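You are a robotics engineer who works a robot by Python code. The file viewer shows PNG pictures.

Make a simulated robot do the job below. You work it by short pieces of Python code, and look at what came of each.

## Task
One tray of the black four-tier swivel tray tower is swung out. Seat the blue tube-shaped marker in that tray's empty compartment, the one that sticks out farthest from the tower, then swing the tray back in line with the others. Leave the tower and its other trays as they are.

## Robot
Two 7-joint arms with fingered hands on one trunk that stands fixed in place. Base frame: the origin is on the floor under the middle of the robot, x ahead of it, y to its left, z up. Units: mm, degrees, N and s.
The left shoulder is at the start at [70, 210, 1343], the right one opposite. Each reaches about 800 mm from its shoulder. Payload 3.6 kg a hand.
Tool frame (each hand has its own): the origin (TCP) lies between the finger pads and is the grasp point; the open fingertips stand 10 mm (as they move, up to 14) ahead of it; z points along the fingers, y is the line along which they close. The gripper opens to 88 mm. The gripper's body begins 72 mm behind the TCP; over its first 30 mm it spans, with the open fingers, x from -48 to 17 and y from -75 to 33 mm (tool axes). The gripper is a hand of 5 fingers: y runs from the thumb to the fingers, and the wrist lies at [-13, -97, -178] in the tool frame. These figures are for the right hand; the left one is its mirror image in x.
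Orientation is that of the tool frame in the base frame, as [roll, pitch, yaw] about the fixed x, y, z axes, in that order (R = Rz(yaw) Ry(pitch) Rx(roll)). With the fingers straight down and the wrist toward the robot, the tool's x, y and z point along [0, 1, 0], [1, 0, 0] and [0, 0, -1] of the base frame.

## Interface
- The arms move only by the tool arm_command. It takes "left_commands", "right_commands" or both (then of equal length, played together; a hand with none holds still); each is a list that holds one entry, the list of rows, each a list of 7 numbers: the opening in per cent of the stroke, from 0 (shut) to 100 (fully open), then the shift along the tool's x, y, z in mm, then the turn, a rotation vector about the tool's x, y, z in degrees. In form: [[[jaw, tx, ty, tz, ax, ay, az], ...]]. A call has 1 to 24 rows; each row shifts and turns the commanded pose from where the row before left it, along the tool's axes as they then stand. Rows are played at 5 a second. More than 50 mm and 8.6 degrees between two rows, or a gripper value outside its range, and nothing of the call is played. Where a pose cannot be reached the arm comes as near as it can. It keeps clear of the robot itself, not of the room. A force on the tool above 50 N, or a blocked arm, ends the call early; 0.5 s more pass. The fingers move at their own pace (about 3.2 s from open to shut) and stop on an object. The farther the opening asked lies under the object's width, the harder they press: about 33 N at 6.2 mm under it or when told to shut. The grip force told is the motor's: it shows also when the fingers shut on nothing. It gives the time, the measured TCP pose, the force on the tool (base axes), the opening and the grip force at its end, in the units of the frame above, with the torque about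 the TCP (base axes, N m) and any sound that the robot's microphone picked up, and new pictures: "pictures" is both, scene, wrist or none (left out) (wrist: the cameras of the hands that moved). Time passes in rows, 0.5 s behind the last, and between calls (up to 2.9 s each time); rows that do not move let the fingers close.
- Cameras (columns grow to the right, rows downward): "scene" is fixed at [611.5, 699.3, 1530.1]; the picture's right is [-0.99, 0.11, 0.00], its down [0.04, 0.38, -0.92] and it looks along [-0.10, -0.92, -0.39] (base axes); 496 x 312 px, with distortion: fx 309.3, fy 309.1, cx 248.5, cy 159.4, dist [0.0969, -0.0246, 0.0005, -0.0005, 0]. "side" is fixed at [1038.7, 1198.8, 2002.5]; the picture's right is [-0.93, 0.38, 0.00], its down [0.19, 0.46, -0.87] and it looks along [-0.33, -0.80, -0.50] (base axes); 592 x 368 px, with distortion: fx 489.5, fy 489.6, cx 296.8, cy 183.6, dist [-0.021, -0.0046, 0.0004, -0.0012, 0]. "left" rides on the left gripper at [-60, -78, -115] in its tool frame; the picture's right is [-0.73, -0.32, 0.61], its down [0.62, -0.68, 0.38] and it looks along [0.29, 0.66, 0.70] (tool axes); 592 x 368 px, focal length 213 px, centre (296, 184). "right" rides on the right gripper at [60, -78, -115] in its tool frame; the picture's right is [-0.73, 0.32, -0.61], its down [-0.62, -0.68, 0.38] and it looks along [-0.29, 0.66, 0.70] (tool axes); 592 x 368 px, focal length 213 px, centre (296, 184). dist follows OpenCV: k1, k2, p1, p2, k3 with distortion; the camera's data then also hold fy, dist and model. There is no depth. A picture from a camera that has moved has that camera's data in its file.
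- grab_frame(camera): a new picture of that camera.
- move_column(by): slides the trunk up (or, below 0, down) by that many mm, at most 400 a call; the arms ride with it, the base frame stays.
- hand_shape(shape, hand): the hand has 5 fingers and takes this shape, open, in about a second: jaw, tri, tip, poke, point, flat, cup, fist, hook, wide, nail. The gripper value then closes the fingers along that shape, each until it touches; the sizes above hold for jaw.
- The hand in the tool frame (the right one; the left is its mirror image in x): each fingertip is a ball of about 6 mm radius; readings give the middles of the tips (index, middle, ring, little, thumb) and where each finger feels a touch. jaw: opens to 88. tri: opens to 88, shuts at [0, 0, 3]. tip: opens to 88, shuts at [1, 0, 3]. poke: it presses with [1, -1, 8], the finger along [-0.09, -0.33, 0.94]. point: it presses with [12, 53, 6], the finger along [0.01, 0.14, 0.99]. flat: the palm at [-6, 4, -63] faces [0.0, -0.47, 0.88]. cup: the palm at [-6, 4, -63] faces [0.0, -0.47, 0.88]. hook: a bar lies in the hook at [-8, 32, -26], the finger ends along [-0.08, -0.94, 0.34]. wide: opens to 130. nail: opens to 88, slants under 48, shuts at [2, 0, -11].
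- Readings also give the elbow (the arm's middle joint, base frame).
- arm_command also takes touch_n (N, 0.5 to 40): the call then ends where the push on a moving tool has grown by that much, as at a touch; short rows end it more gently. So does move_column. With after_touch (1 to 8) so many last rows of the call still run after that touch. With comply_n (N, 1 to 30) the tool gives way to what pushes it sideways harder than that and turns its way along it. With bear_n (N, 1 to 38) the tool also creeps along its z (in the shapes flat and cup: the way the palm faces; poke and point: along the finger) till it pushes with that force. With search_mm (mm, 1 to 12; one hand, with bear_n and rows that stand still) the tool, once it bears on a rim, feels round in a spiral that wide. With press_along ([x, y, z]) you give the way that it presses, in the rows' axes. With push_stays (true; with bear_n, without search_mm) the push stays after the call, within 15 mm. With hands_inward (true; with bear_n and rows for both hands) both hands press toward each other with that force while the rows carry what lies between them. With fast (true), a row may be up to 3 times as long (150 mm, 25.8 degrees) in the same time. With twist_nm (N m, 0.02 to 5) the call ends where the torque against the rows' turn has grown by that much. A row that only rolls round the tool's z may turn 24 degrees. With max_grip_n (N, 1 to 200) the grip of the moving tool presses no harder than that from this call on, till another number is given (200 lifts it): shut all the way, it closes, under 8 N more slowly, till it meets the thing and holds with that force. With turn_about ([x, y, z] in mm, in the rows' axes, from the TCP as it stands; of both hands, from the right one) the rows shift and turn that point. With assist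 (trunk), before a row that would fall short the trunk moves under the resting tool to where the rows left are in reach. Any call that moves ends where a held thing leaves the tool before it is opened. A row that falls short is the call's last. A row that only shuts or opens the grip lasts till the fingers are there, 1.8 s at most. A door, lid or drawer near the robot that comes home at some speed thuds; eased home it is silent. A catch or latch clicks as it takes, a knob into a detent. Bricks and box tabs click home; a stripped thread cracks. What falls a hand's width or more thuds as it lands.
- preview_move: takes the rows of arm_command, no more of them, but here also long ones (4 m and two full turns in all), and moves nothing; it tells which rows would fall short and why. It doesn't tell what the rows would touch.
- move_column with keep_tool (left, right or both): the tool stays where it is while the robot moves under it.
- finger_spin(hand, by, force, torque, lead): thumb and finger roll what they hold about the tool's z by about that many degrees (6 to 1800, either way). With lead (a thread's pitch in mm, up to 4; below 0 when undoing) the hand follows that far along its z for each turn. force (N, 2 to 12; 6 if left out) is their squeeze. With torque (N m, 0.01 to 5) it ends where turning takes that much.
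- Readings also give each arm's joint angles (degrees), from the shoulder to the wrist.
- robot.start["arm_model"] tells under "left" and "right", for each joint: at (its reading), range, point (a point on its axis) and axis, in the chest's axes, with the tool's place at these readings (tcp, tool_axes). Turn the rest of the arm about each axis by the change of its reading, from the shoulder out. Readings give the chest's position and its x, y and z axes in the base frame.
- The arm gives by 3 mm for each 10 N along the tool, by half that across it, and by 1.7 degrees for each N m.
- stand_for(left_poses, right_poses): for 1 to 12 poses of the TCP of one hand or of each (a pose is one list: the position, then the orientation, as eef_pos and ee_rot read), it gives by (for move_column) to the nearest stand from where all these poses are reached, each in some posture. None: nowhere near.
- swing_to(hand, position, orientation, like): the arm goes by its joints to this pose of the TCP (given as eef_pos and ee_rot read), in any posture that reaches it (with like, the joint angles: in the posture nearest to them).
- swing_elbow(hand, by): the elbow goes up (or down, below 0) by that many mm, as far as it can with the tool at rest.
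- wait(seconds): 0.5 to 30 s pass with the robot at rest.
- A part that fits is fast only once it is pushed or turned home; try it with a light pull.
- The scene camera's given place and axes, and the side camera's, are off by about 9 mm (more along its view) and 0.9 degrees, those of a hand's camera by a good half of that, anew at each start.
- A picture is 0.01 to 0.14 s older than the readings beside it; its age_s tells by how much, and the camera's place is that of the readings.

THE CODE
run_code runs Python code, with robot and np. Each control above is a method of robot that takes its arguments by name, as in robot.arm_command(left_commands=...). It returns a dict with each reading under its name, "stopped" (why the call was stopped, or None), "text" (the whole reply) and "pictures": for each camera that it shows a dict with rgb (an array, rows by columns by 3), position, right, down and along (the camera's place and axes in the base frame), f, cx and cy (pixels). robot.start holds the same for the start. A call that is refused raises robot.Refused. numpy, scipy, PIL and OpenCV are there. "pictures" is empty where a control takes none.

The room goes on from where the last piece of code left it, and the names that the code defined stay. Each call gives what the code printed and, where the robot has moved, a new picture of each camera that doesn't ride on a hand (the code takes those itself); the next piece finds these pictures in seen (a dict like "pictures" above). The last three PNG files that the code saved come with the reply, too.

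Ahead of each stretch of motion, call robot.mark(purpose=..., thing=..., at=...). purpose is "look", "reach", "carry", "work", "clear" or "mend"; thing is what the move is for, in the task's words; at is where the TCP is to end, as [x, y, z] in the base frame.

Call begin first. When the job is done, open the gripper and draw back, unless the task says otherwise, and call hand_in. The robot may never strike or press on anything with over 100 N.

Request:
begin()

```text
The code runs in /workdir/runs/start0.
t: 0.0
left_eef_pos: [491.7, 161.5, 1423.1]
left_ee_rot: [-180.0, 0.0, 90.0]
left_ft_force: [-0.4, -0.1, -0.4]
left_moment: [0.03, 0.01, 0.01]
left_width: 87.6
left_grasp_force: 0.0
left_shape: jaw
left_fingertips: [[-4.9, 48.8, 2.0], [9.9, 50.1, 3.5], [23.3, 51.3, 0.0], [35.5, 47.8, -16.1], [0.1, -50.1, 0.8]]
left_joint angles: [-21.5, 143.2, 48.8, 105.3, 110.6, -64.8, 54.8]
left_elbow: [181.8, 374.4, 1574.6]
right_eef_pos: [333.6, -239.5, 1443.7]
right_ee_rot: [-179.9, 0.1, 90.1]
right_ft_force: [-0.2, 0.8, -0.7]
right_moment: [0.0, 0.03, -0.02]
right_width: 87.7
right_grasp_force: 0.1
right_shape: jaw
right_fingertips: [[5.3, 49.4, 1.9], [-9.3, 50.3, 2.8], [-23.4, 50.0, 0.5], [-36.3, 47.7, -15.8], [0.2, -50.1, 2.1]]
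right_joint angles: [23.3, 132.7, 22.3, 127.1, -53.3, 69.1, -136.2]
right_elbow: [9.0, -427.6, 1553.9]
trunk travel left (down, up): [-879.0, 61.0]
chest position: [1.8, -0.0, 1352.1]
chest axes: [[1.0, 0.0004, -0.0015], [-0.0004, 1.0, 0.0003], [0.0015, -0.0003, 1.0]]
at 0 s; pictures: scene, side
```

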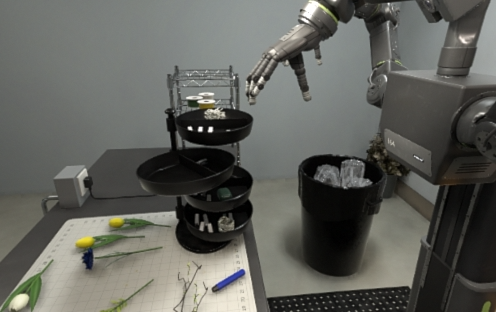

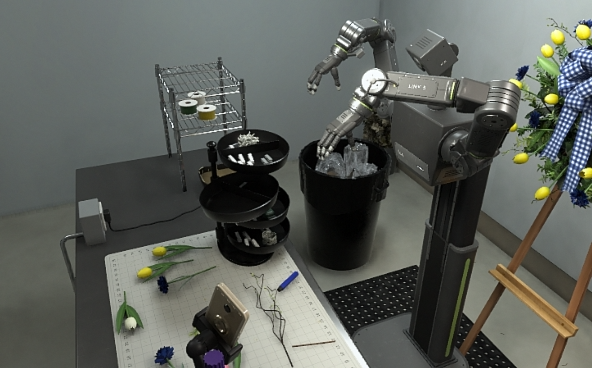

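```python
from PIL import Image
import json
print(robot.start.keys())
print({k:v for k,v in robot.start.items() if k not in ('pictures','text')})
pics={}
for c in ['scene','side','left','right']:
    r=robot.grab_frame(camera=c)
    p=r['pictures'][c]
    pics[c]=p
    print(c,{k:v for k,v in p.items() if k!='rgb'})
def up(rgb,name,box=None,s=3):
    im=Image.fromarray(np.asarray(rgb).astype(np.uint8))
    if box: im=im.crop(box)
    im=im.resize((int(im.width*s),int(im.height*s)),Image.BICUBIC)
    im.save(name)
up(pics['scene']['rgb'],'scene.png')
up(pics['side']['rgb'],'side.png')
up(pics['left']['rgb'],'left.png',s=2.5)
```

```text
dict_keys(['stopped', 'text', 't', 'left_eef_pos', 'left_ee_rot', 'left_ft_force', 'left_moment', 'left_width', 'left_grasp_force', 'left_shape', 'left_fingertips', 'left_joint angles', 'left_elbow', 'right_eef_pos', 'right_ee_rot', 'right_ft_force', 'right_moment', 'right_width', 'right_grasp_force', 'right_shape', 'right_fingertips', 'right_joint angles', 'right_elbow', 'trunk travel left (down, up)', 'chest position', 'chest axes', 'pictures', 'arm_model'])
{'stopped': None, 't': 0.0, 'left_eef_pos': [491.7, 161.5, 1423.1], 'left_ee_rot': [-180.0, 0.0, 90.0], 'left_ft_force': [-0.4, -0.1, -0.4], 'left_moment': [0.03, 0.01, 0.01], 'left_width': 87.6, 'left_grasp_force': 0.0, 'left_shape': 'jaw', 'left_fingertips': [[-4.9, 48.8, 2.0], [9.9, 50.1, 3.5], [23.3, 51.3, 0.0], [35.5, 47.8, -16.1], [0.1, -50.1, 0.8]], 'left_joint angles': [-21.5, 143.2, 48.8, 105.3, 110.6, -64.8, 54.8], 'left_elbow': [181.8, 374.4, 1574.6], 'right_eef_pos': [333.6, -239.5, 1443.7], 'right_ee_rot': [-179.9, 0.1, 90.1], 'right_ft_force': [-0.2, 0.8, -0.7], 'right_moment': [0.0, 0.03, -0.02], 'right_width': 87.7, 'right_grasp_force': 0.1, 'right_shape': 'jaw', 'right_fingertips':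 [[5.3, 49.4, 1.9], [-9.3, 50.3, 2.8], [-23.4, 50.0, 0.5], [-36.3, 47.7, -15.8], [0.2, -50.1, 2.1]], 'right_joint angles': [23.3, 132.7, 22.3, 127.1, -53.3, 69.1, -136.2], 'right_elbow': [9.0, -427.6, 1553.9], 'trunk travel left (down, up)': [-879.0, 61.0], 'chest position': [1.8, -0.0, 1352.1], 'chest axes': [[1.0, 0.0004, -0.0015], [-0.0004, 1.0, 0.0003], [0.0015, -0.0003, 1.0]], 'arm_model': {'left': {'at': [-21.45, 143.25, 48.81, 105.28, 110.59, -64.84, 54.79], 'range': [[-66.0, 170.0], [-23.0, 147.0], [-147.0, 147.0], [2.0, 144.0], [-164.0, 164.0], [-81.0, 81.0], [-172.0, 172.0]], 'point': [[68.1, 142.8, -8.8], [68.1, 210.7, -8.8], [94.9, 265.8, 59.8], [180.2, 376.8, 225.2], [257.1, 320.1, 245.4], [390.4, 173.7, 240.8], [423.6, 173.6, 196.9]], 'axis': [[0.0, -1.0, 0.0003], [0.9313, -0.0001, -0.3644], [-0.2919, -0.5986, -0.746], [0.5572, 0.5275, -0.6413], [-0.673, 0.7393, 0.0233], [-0.6513, -0.5773, -0.4924], [-0.6034, 0.0007, 0.7974]], 'slides': [False, False, False, False, False, False, False], 'tcp': [487.6, 160.9, 63.2], 'tool_axes': [[-0.0003, 1.0, -0.0011], [1.0, 0.0003, 0.002], [0.002, -0.0011, -1.0]]}, 'right': {'at': [23.33, 132.72, 22.28, 127.06, -53.34, 69.1, -136.16], 'range': [[-66.0, 170.0], [-23.0, 147.0], [-147.0, 147.0], [2.0, 144.0], [-164.0, 164.0], [-81.0, 81.0], [-172.0, 172.0]], 'point': [[68.1, -142.0, -8.7], [68.1, -209.9, -8.7], [43.2, -277.5, 48.6], [6.8, -427.7, 200.5], [83.6, -379.9, 237.3], [232.5, -251.5, 261.4], [265.6, -251.5, 217.6]], 'axis': [[0.0, -1.0, 0.0003], [-0.9177, -0.0001, -0.3974], [-0.2696, -0.7345, 0.6228], [-0.6181, 0.6279, 0.473], [0.7517, 0.6481, 0.122], [-0.5535, 0.7206, -0.4175], [0.6031, 0.0011, -0.7976]], 'slides': [False, False, False, False, False, False, False], 'tcp': [329.6, -238.7, 83.8], 'tool_axes': [[-0.0014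, 1.0, 0.0003], [1.0, 0.0014, 0.0016], [0.0016, 0.0003, -1.0]]}}}
scene {'position': array([ 611.5,  699.3, 1530.1]), 'right': array([-0.9938,  0.1113,  0.    ]), 'down': array([ 0.0429,  0.383 , -0.9228]), 'along': array([-0.1027, -0.917 , -0.3854]), 'f': 309.3, 'cx': 248.5, 'cy': 159.4, 'fy': 309.1, 'dist': array([ 0.0969, -0.0246,  0.0005, -0.0005,  0.    ]), 'model': 'radial', 'age_s': 0.053}
side {'position': array([1038.7, 1198.8, 2002.5]), 'right': array([-0.9256,  0.3786,  0.    ]), 'down': array([ 0.1897,  0.4638, -0.8654]), 'along': array([-0.3276, -0.801 , -0.5011]), 'f': 489.5, 'cx': 296.8, 'cy': 183.6, 'fy': 489.6, 'dist': array([-0.021 , -0.0046,  0.0004, -0.0012,  0.    ]), 'model': 'radial', 'age_s': 0.052}
left {'position': array([ 414.9,   99.7, 1536.9]), 'right': array([-0.3229, -0.7267, -0.6064]), 'down': array([-0.6818,  0.623 , -0.3835]), 'along': array([ 0.6564,  0.2896, -0.6967]), 'f': 212.6, 'cx': 296.0, 'cy': 184.0, 'age_s': 0.044}
right {'position': array([ 256. , -180.7, 1560.2]), 'right': array([ 0.3248, -0.726 ,  0.6062]), 'down': array([-0.6799, -0.6247, -0.3839]), 'along': array([ 0.6574, -0.2874, -0.6965]), 'f': 212.6, 'cx': 296.0, 'cy': 184.0, 'age_s': 0.046}
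at 0 s; pictures: scene.png, side.png, left.png
```

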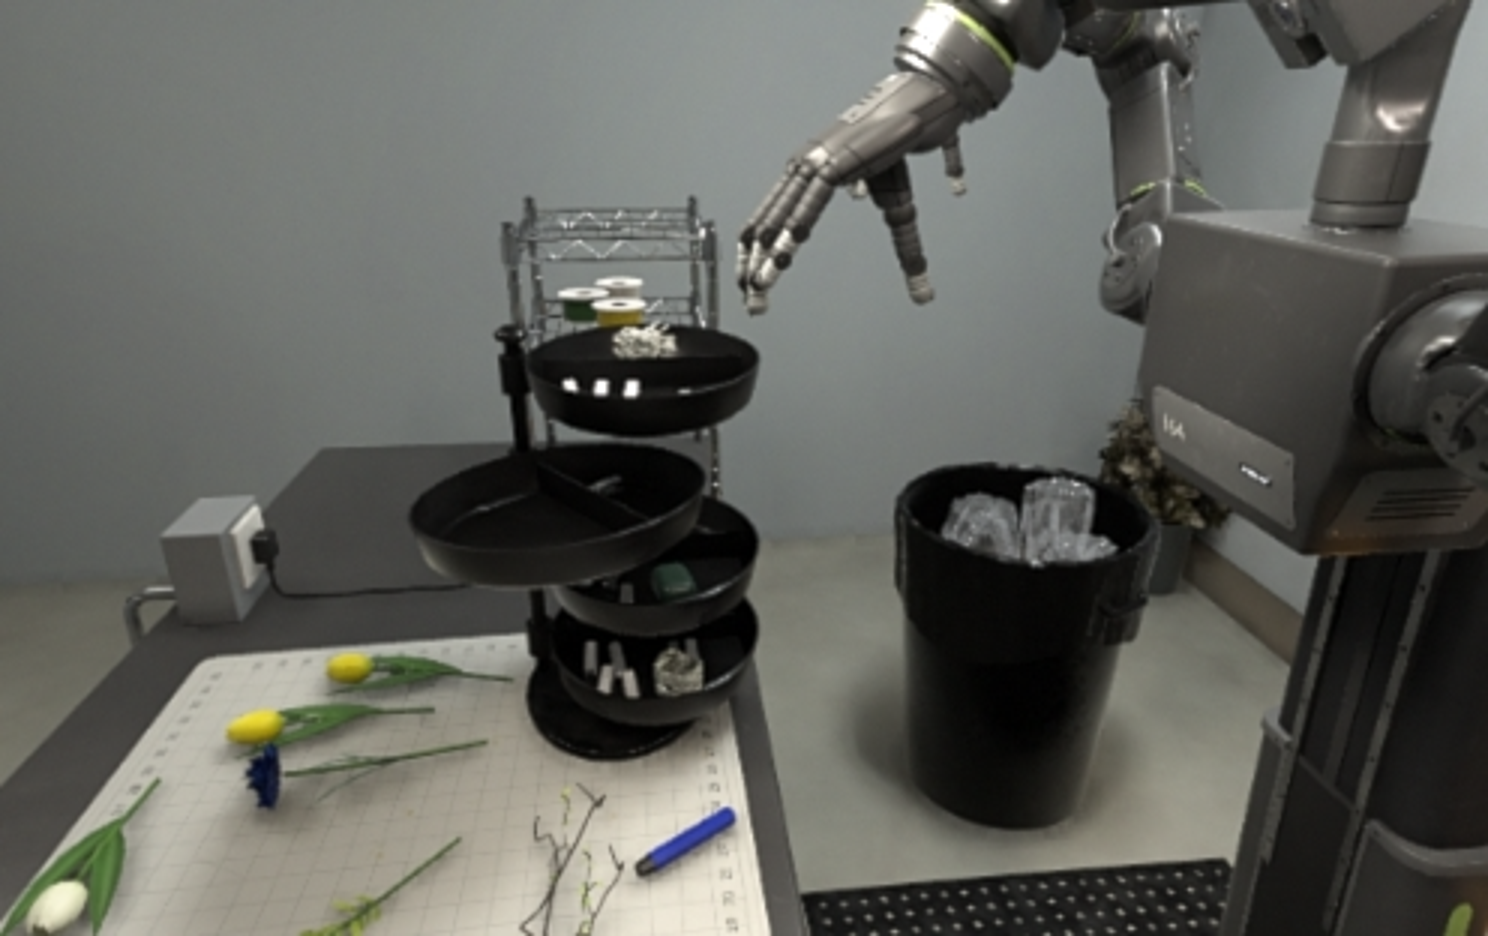

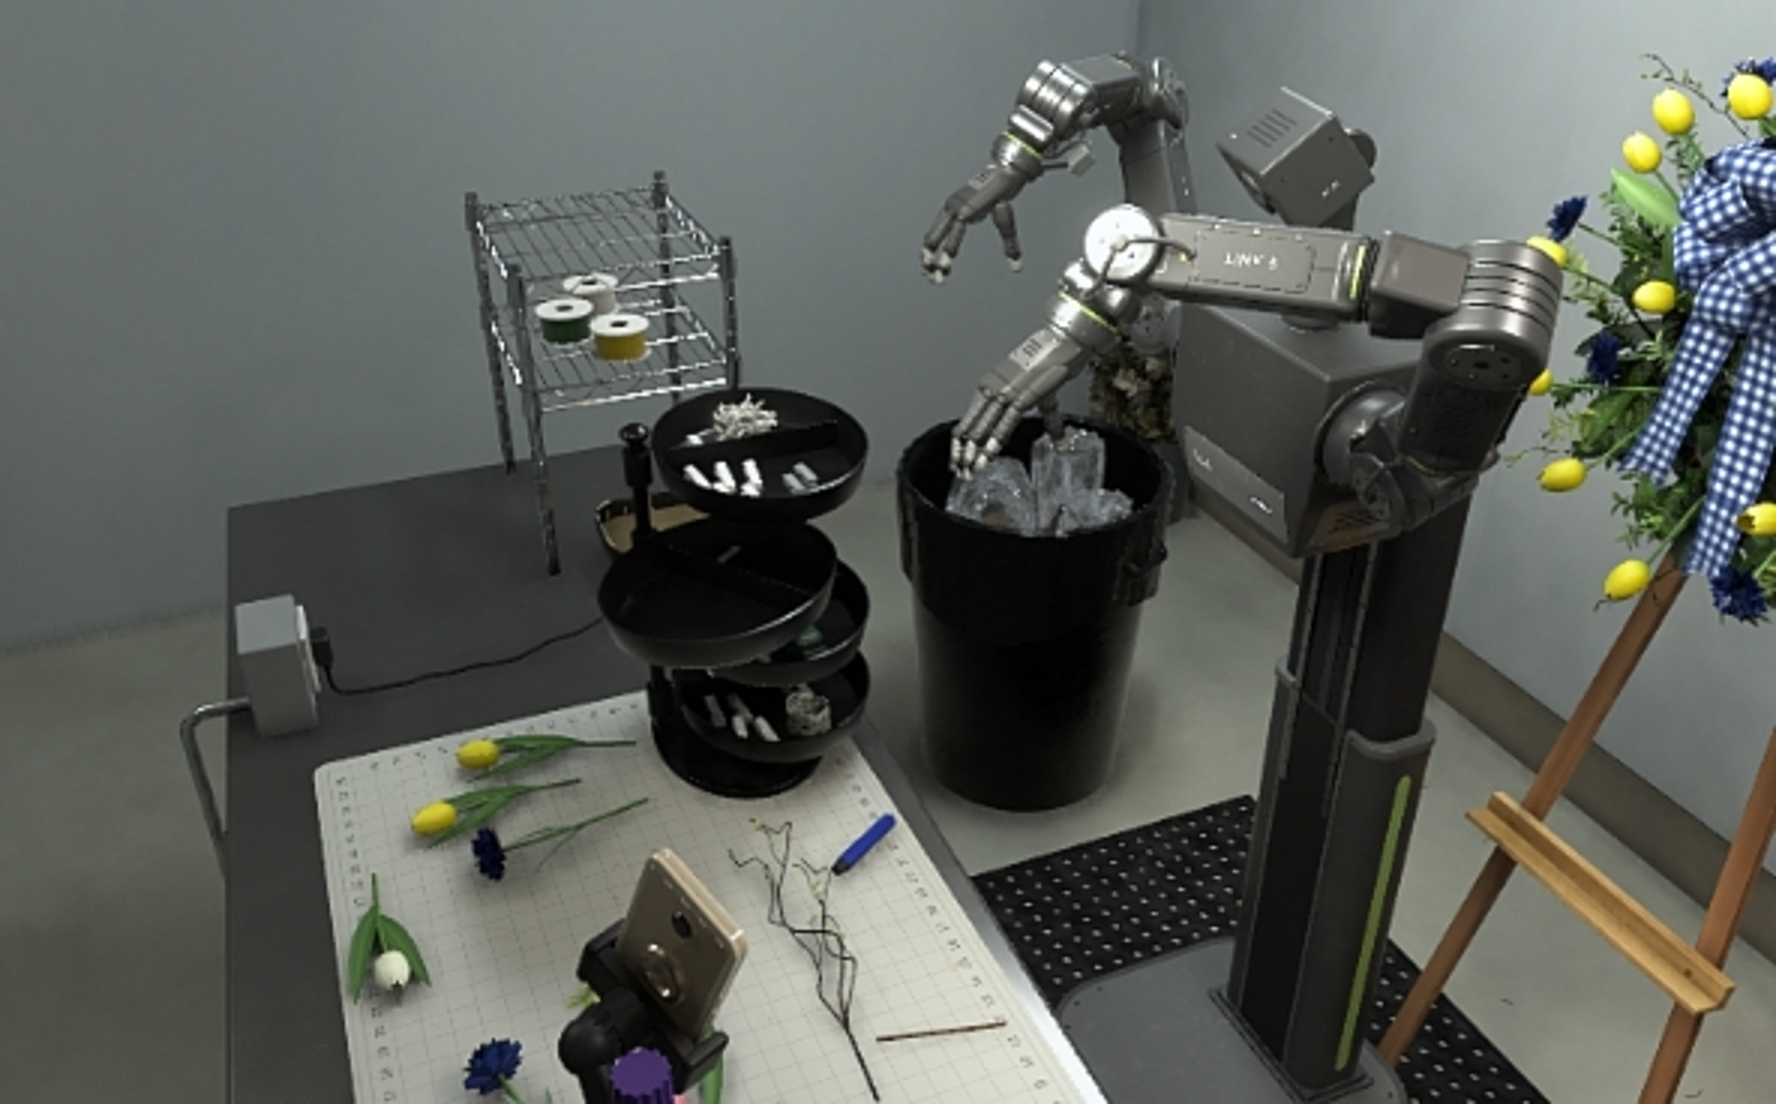

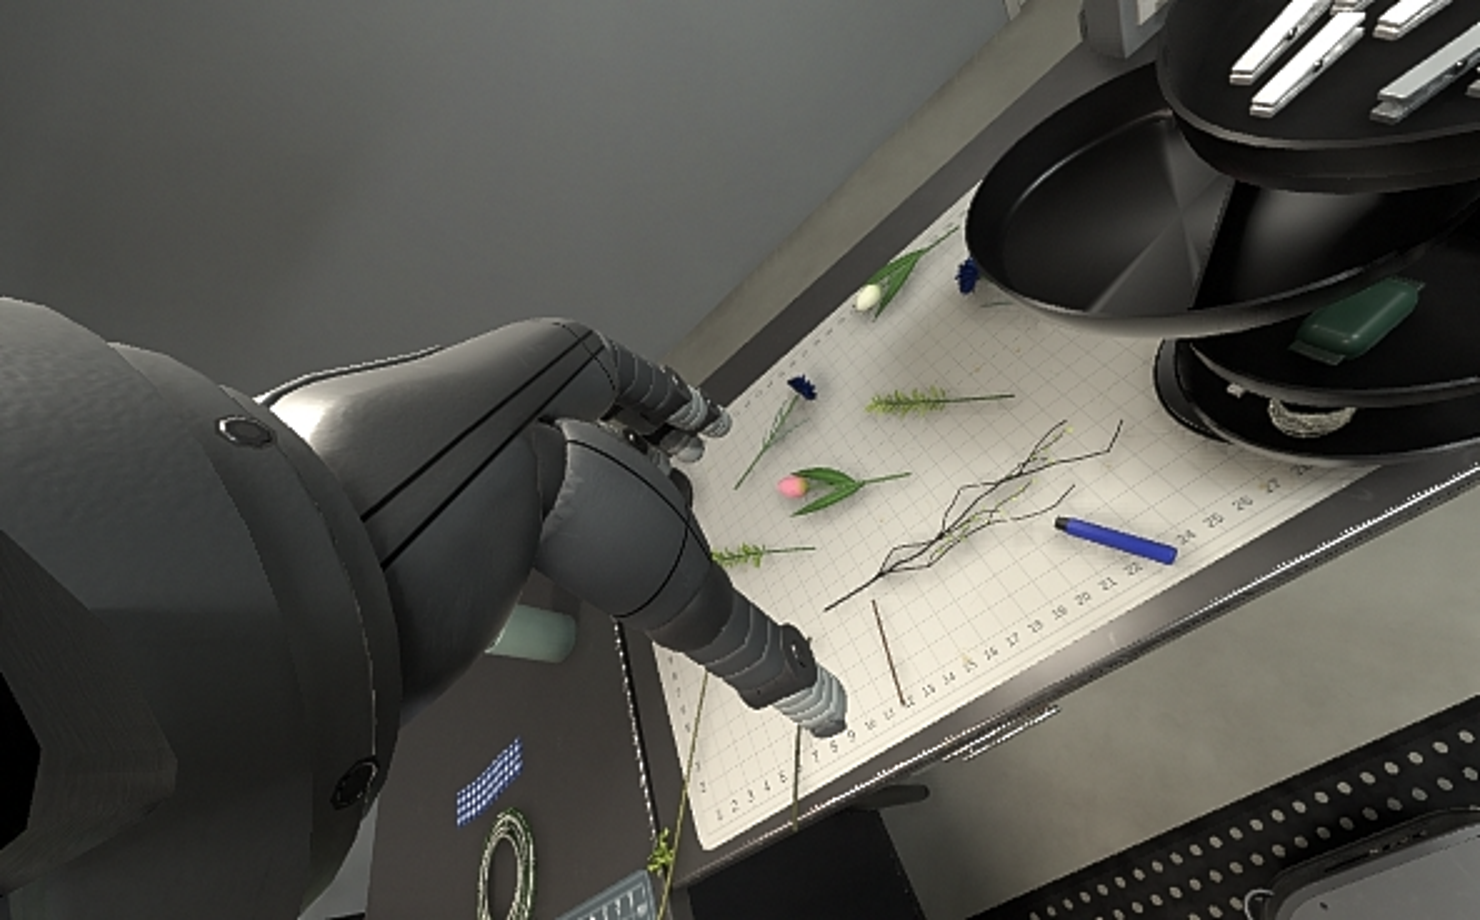

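```python
def avg(c,n=8):
    ps=[robot.grab_frame(camera=c)['pictures'][c] for _ in range(n)]
    p=dict(ps[0]); p['rgb']=np.mean([q['rgb'].astype(float) for q in ps],0)
    return p
P0={c:avg(c) for c in ['scene','side','left','right']}
from PIL import ImageDraw
def crop(p,name,box,s=6,g=0.5,pts=None,step=10):
    a=255*(np.clip(p['rgb'],0,255)/255.)**g
    im=Image.fromarray(a.astype(np.uint8)).crop(box)
    im=im.resize((int(im.width*s),int(im.height*s)),Image.BICUBIC)
    d=ImageDraw.Draw(im)
    for x in range((box[0]//step+1)*step,box[2],step):
        X=(x-box[0]+0.5)*s; d.line([X,0,X,8],fill='red'); d.text((X-8,9),str(x),fill='red')
    for y in range((box[1]//step+1)*step,box[3],step):
        Y=(y-box[1]+0.5)*s; d.line([0,Y,8,Y],fill='red'); d.text((9,Y-5),str(y),fill='red')
    if pts is not None:
        for col,pp in pts:
            for (x,y) in pp:
                X=(x-box[0]+0.5)*s;Y=(y-box[1]+0.5)*s
                d.ellipse([X-1.5,Y-1.5,X+1.5,Y+1.5],fill=col)
    im.save(name)
crop(P0['scene'],'a.png',(125,95,275,305),6)
crop(P0['side'],'b.png',(185,120,315,300),7)
crop(P0['right'],'c.png',(0,0,592,368),2.5,0.6,step=50)
```

```text
at 0 s; pictures: a.png, b.png, c.png
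```

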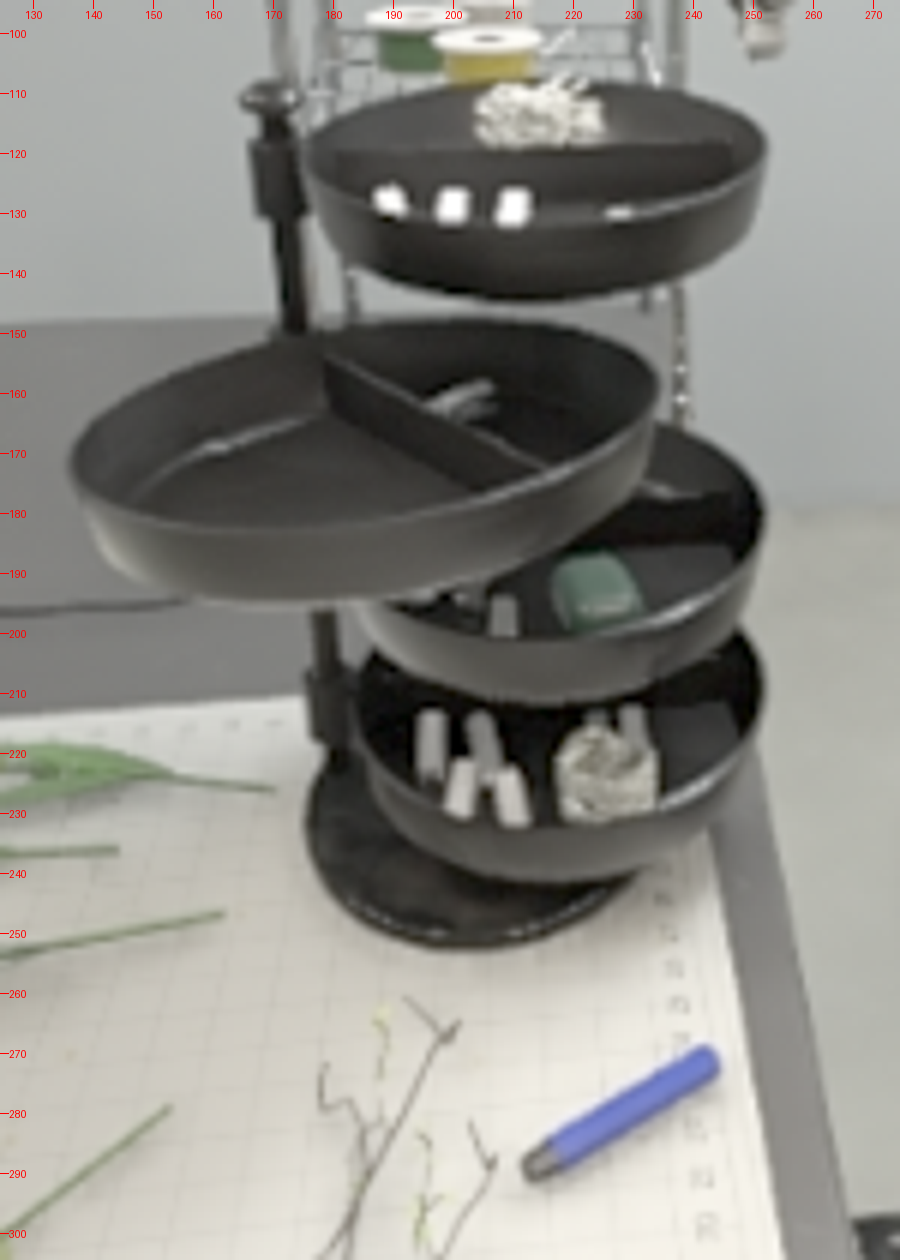

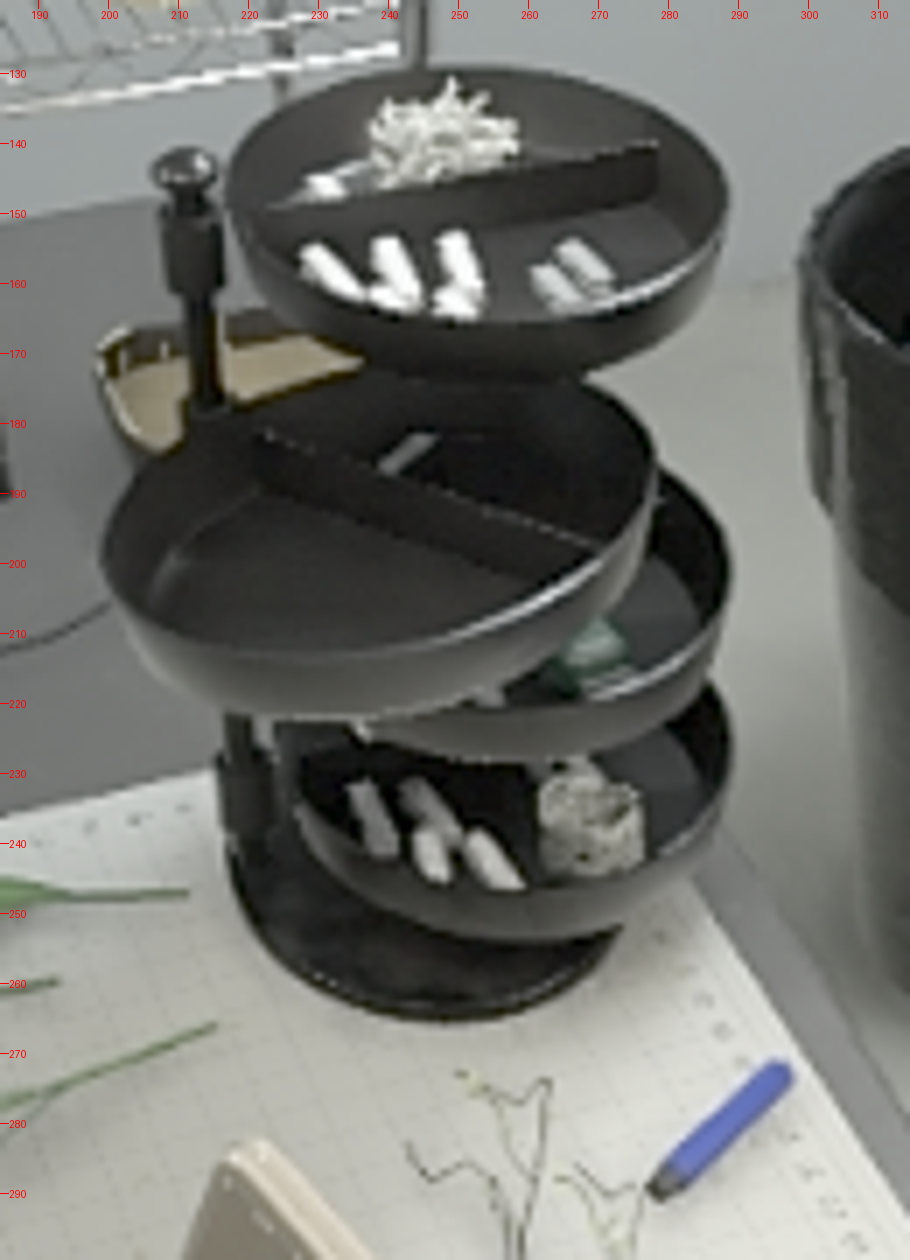

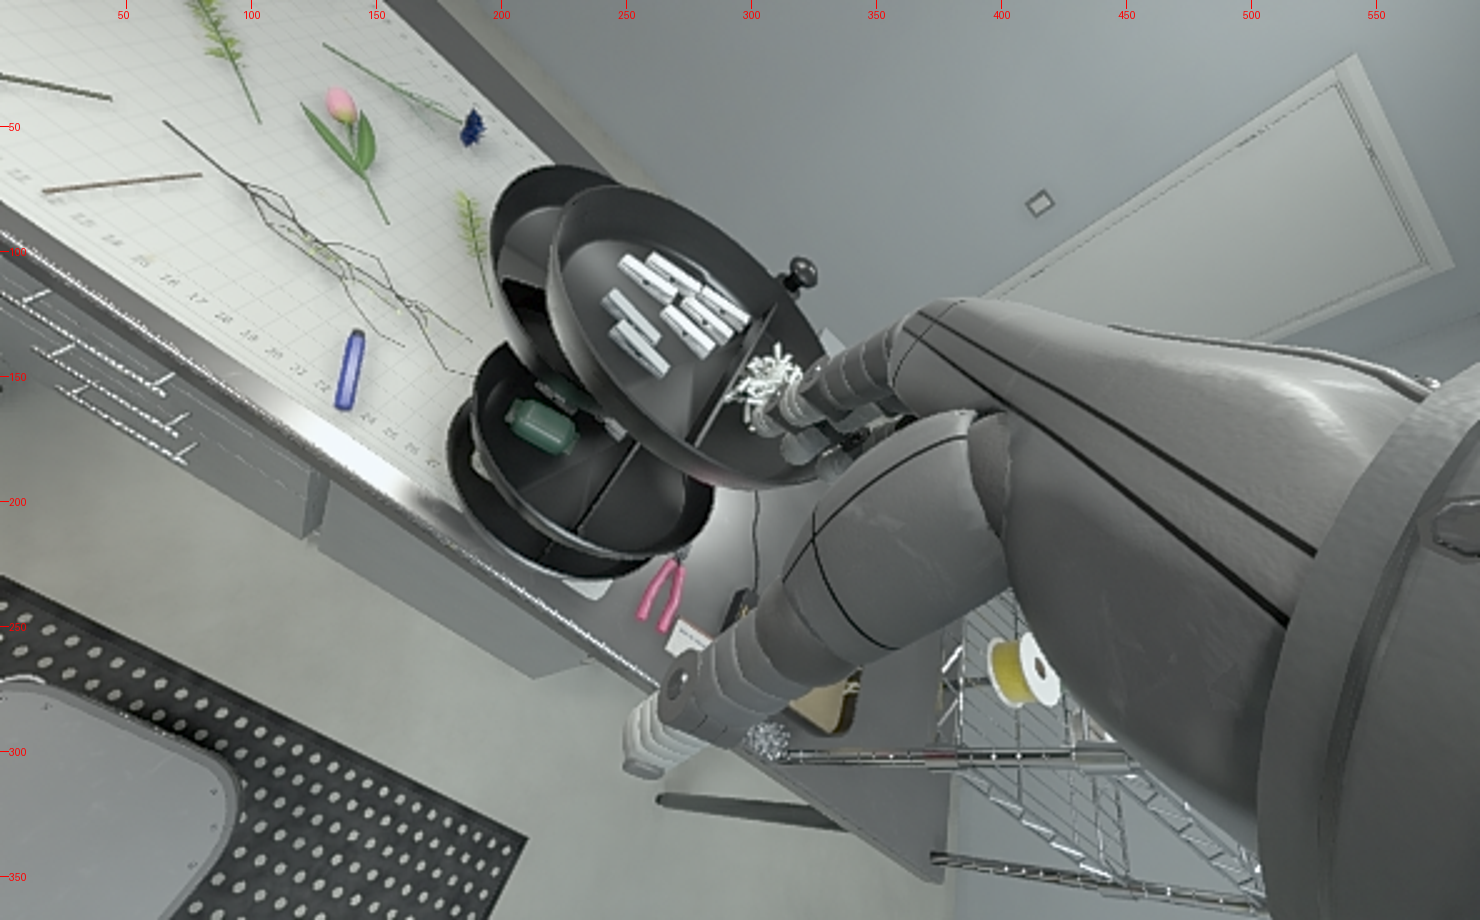

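```python
crop(P0['left'],'a.png',(360,0,592,240),5.5,0.5)
crop(P0['right'],'b.png',(110,50,350,250),5.5,0.55)
crop(P0['left'],'c.png',(260,80,490,350),5,0.9)
```

```text
at 0 s; pictures: a.png, b.png, c.png
```

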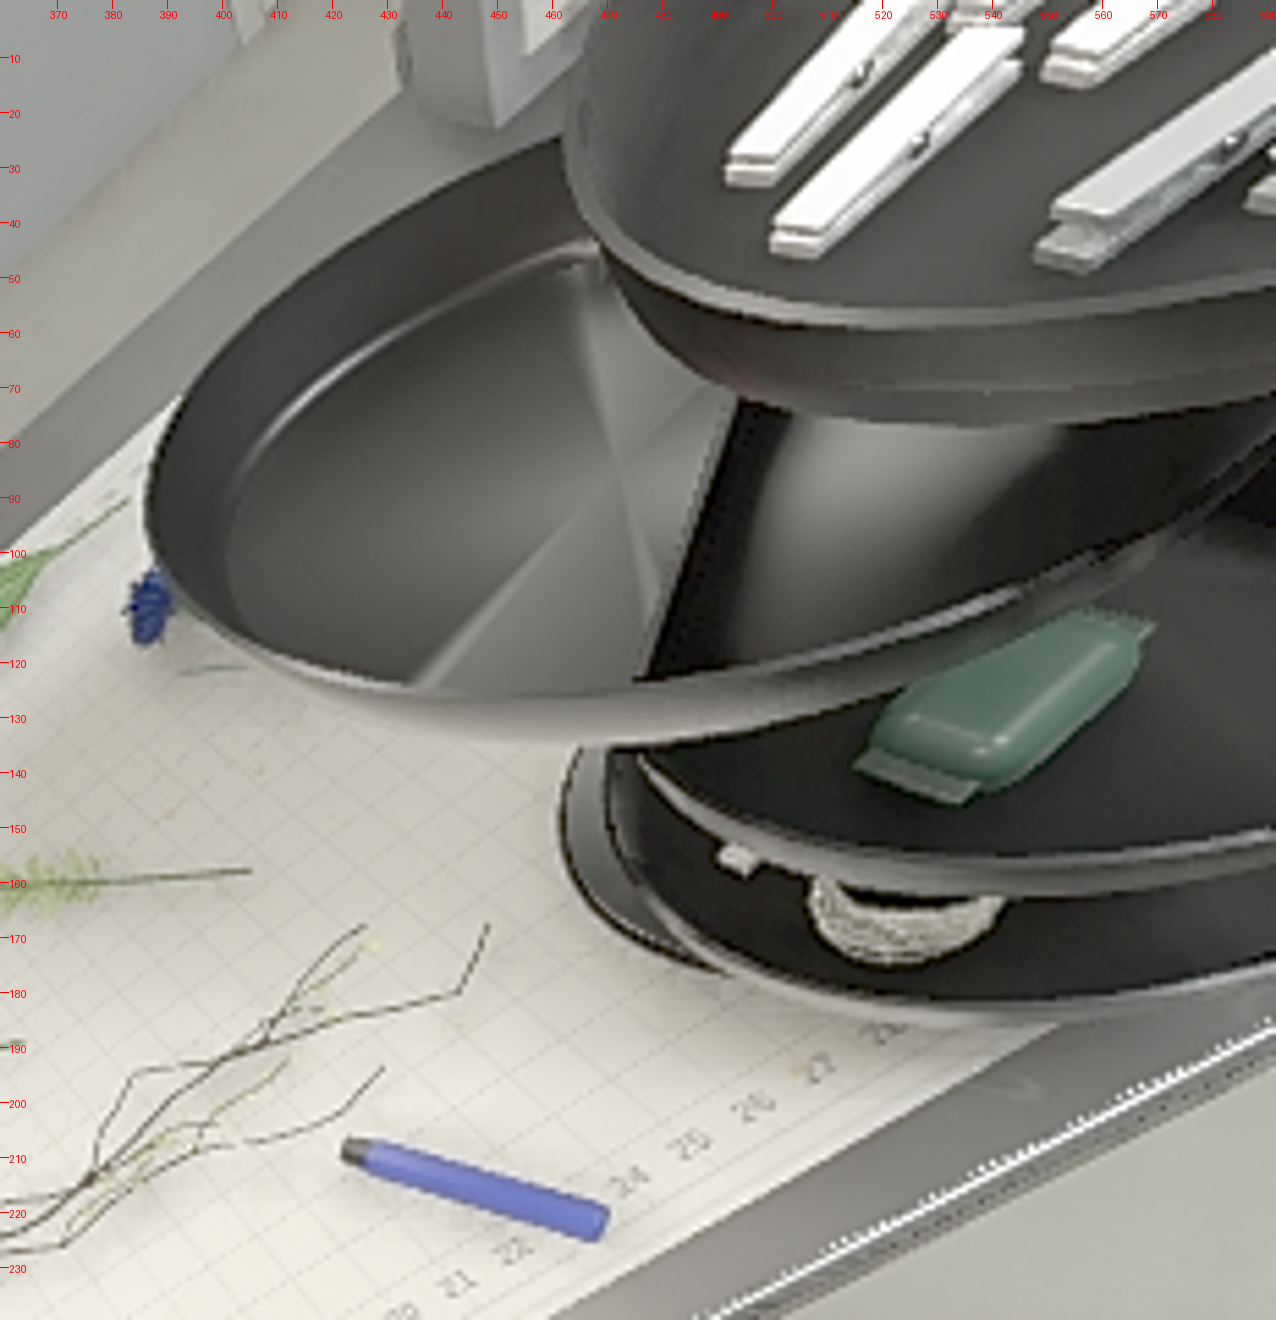

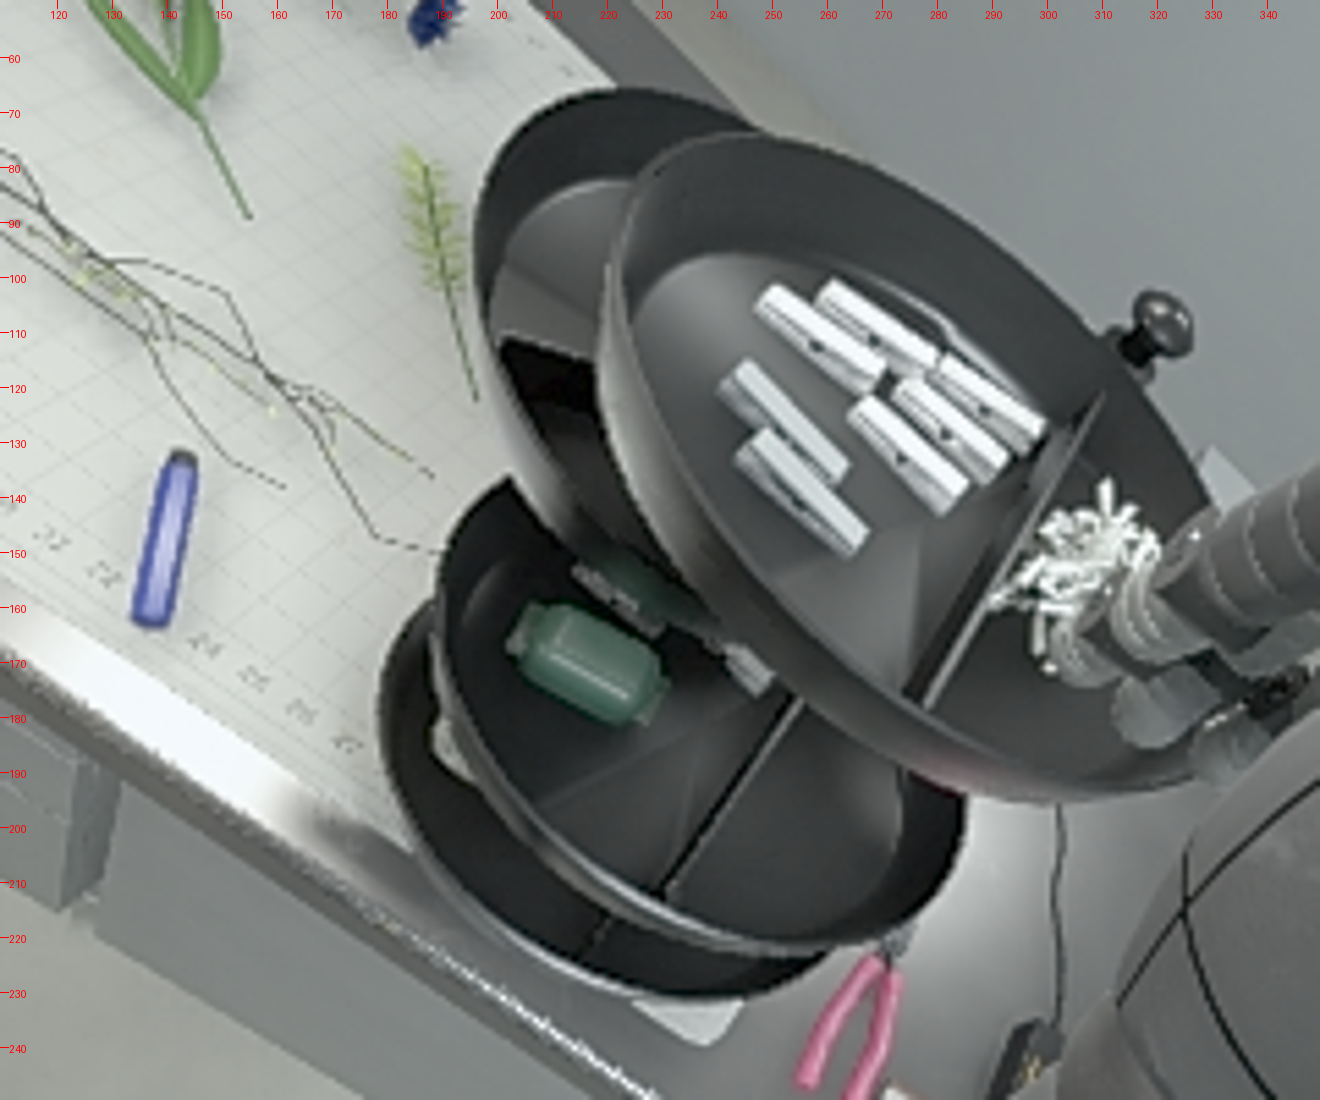

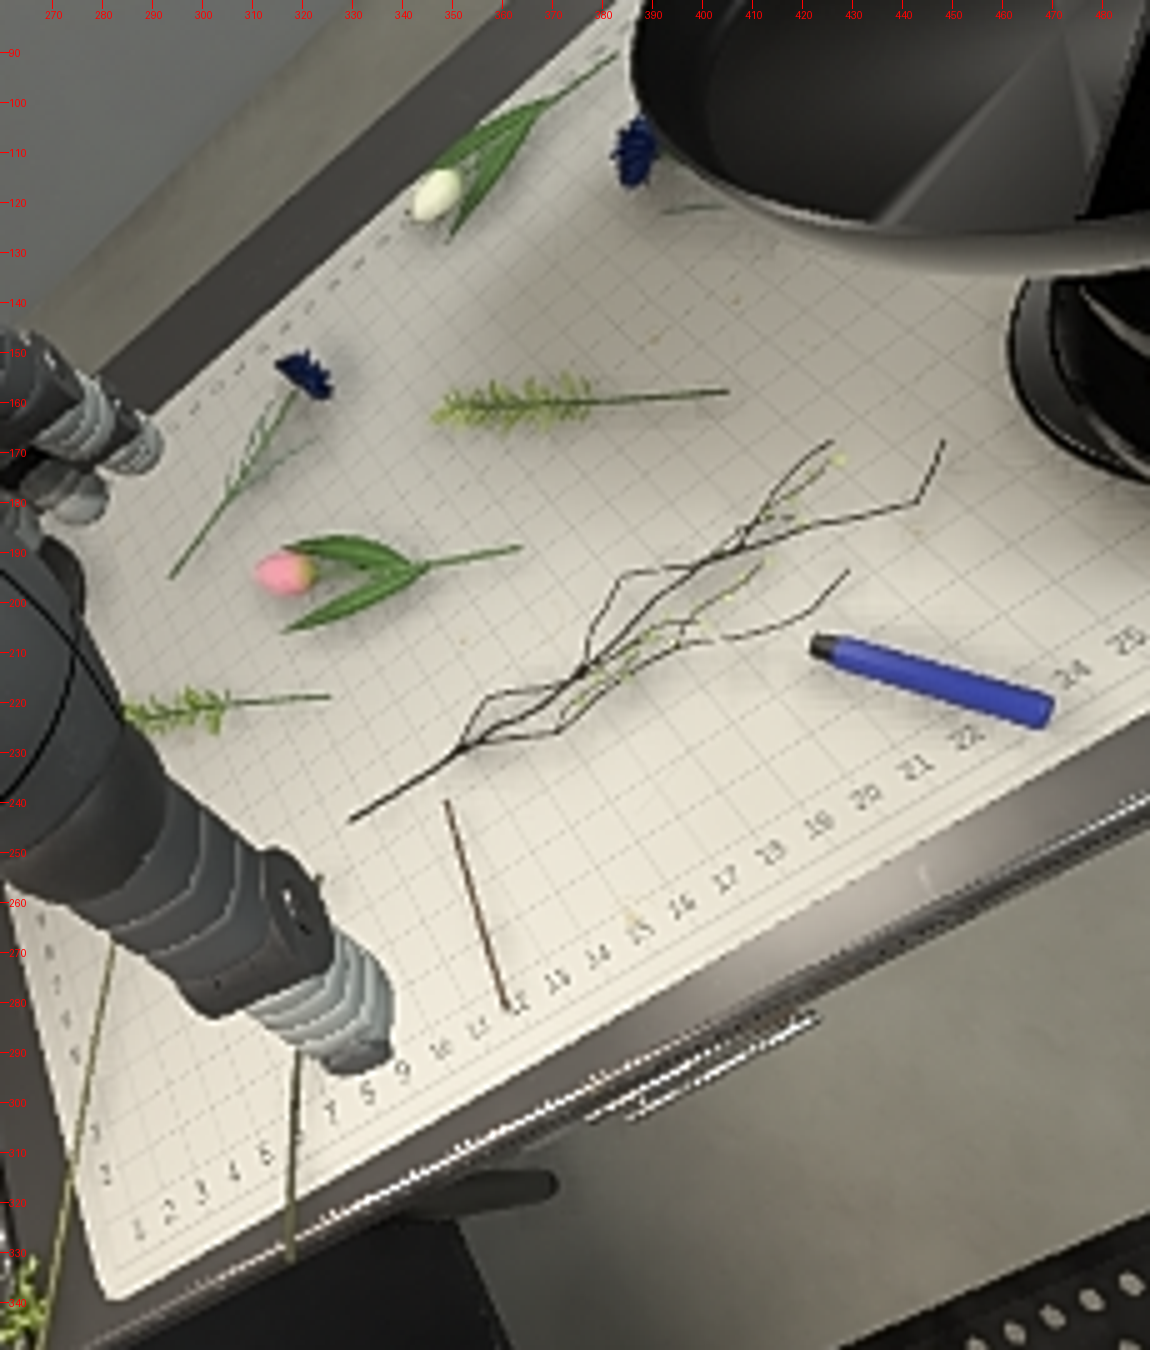

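```python
from scipy.spatial.transform import Rotation as Rot
from scipy.optimize import least_squares
import cv2
def cam(p,d=None):
    R=np.array([p['right'],p['down'],p['along']],float)
    u,_,vt=np.linalg.svd(R);R=u@vt
    pos=np.array(p['position'],float)
    if d is not None:
        pos=pos+R.T@d[:3]; R=Rot.from_rotvec(np.radians(d[3:6])).as_matrix()@R
    return dict(R=R,pos=pos,f=p['f'],fy=p.get('fy',p['f']),cx=p['cx'],cy=p['cy'],dist=np.array(p.get('dist',np.zeros(5)),float),off=0 if 'dist' in p else -0.5)
def proj(c,X):
    X=np.atleast_2d(X); q=(X-c['pos'])@c['R'].T
    x=q[:,0]/q[:,2];y=q[:,1]/q[:,2];k1,k2,p1,p2,k3=c['dist'];r2=x*x+y*y
    k=1+k1*r2+k2*r2**2
    xd=x*k+2*p1*x*y+p2*(r2+2*x*x); yd=y*k+p1*(r2+2*y*y)+2*p2*x*y
    return np.c_[c['f']*xd+c['cx']+c['off'],c['fy']*yd+c['cy']+c['off']]
def ray(c,uv):
    K=np.array([[c['f'],0,c['cx']+c['off']],[0,c['fy'],c['cy']+c['off']],[0,0,1]])
    n=cv2.undistortPoints(np.array([[uv]],float),K,c['dist'])[0,0]
    d=c['R'].T@np.array([n[0],n[1],1]); return d/np.linalg.norm(d)
def onz(c,uv,z):
    d=ray(c,uv); return c['pos']+d*(z-c['pos'][2])/d[2]
def tri(cs,ob):
    A=np.zeros((3,3));b=np.zeros(3)
    for k,uv in ob.items():
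        d=ray(cs[k],uv);M=np.eye(3)-np.outer(d,d);A+=M;b+=M@cs[k]['pos']
    return np.linalg.solve(A,b)
obs={
'mtip':dict(scene=(213.3,289.2),side=(278.4,289.8),left=(421.9,208.6),right=(142.8,133.3)),
'mbutt':dict(scene=(242.5,271.2),side=(296.2,272.6),left=(469.1,222.2),right=(136.8,161.7)),
'sprig':dict(scene=(153.2,279.0),left=(405.1,157.9),right=(196.2,122.6)),
'twig':dict(side=(291.8,365.5),left=(329.3,243.9),right=(65.1,47.9)),
'st1':dict(side=(291.8,346.2),left=(348.9,239.5),right=(79.9,69.5)),
'st2':dict(side=(334.5,340.5),left=(360.9,281.1),right=(17.1,75.9)),
'pink':dict(left=(363.9,189.1),right=(155.0,89.1)),
'white':dict(scene=(52.2,259.8),side=(124.2,290.8),left=(383.1,90.0)),
'knob':dict(scene=(169.5,110.8),side=(210.8,143.5),right=(321.0,108.2)),
'twA':dict(scene=(202.8,281.2),left=(429.3,193.5),right=(161.5,138.0)),
'corn':dict(scene=(161.8,246.8),side=(215.5,265.9)),
'y1':dict(scene=(170.3,226.2),side=(211.4,247.1)),
'y2':dict(scene=(144.3,236.2),side=(193.1,259.8)),
}
names=['scene','side','left','right']
C0={k:cam(P0[k]) for k in names}
for k,o in obs.items():
    X=tri(C0,o); print(k,X.round(1),{c:(proj(C0[c],X)[0]-uv).round(1).tolist() for c,uv in o.items()})
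def Rm(e): return Rot.from_euler('xyz',e,degrees=True).as_matrix()
S=robot.start
tipsL=np.array(S['left_fingertips'])@Rm(S['left_ee_rot']).T+S['left_eef_pos']
tipsR=np.array(S['right_fingertips'])@Rm(S['right_ee_rot']).T+S['right_eef_pos']
crop(P0['scene'],'a.png',(235,30,335,115),10,0.8,pts=[('red',proj(C0['scene'],tipsL)),('cyan',proj(C0['scene'],tipsR))])
crop(P0['side'],'b.png',(295,55,375,170),10,0.8,pts=[('red',proj(C0['side'],tipsL)),('cyan',proj(C0['side'],tipsR))])
crop(P0['left'],'c.png',(240,130,360,310),6,0.8,pts=[('red',proj(C0['left'],tipsL))])
```

```text
mtip [633.7  60.2 898.7] {'scene': [-0.3, -1.0], 'side': [1.2, 1.1], 'left': [0.8, 1.1], 'right': [2.1, -0.8]}
mbutt [549.3   5.6 900.5] {'scene': [0.5, -1.3], 'side': [0.9, 1.2], 'left': [-0.4, 0.8], 'right': [2.5, -0.4]}
sprig [797.6  -4.9 889.5] {'scene': [-0.0, -0.4], 'left': [-0.5, 1.0], 'right': [0.7, 0.2]}
twig [703.6 351.8 897.4] {'side': [1.1, 0.0], 'left': [-0.4, 1.3], 'right': [3.7, 0.7]}
st1 [678.5 286.6 895.1] {'side': [0.8, -0.1], 'left': [-0.4, 1.6], 'right': [3.6, 0.5]}
st2 [557.2 315.8 897.4] {'side': [0.6, -0.1], 'left': [-0.1, 2.4], 'right': [5.2, 0.4]}
pink [786.9 151.5 903.9] {'left': [0.2, 0.9], 'right': [0.9, -0.3]}
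white [1106.1 -137.9  885.8] {'scene': [1.3, -2.0], 'side': [-0.1, 1.9], 'left': [-0.3, -0.2]}
knob [ 747.5 -261.9 1303.8] {'scene': [-0.1, -1.5], 'side': [0.1, 1.3], 'right': [0.1, 0.4]}
twA [661.4  21.3 889.3] {'scene': [0.2, -0.3], 'left': [-0.5, 1.3], 'right': [1.3, 0.1]}
corn [ 795.4 -148.2  888.4] {'scene': [0.2, -1.5], 'side': [0.1, 1.3]}
y1 [ 782.9 -262.2  886.3] {'scene': [0.3, -1.3], 'side': [0.0, 1.2]}
y2 [ 861.3 -212.   888.2] {'scene': [0.2, -1.3], 'side': [0.1, 1.2]}
at 0 s; pictures: a.png, b.png, c.png
```

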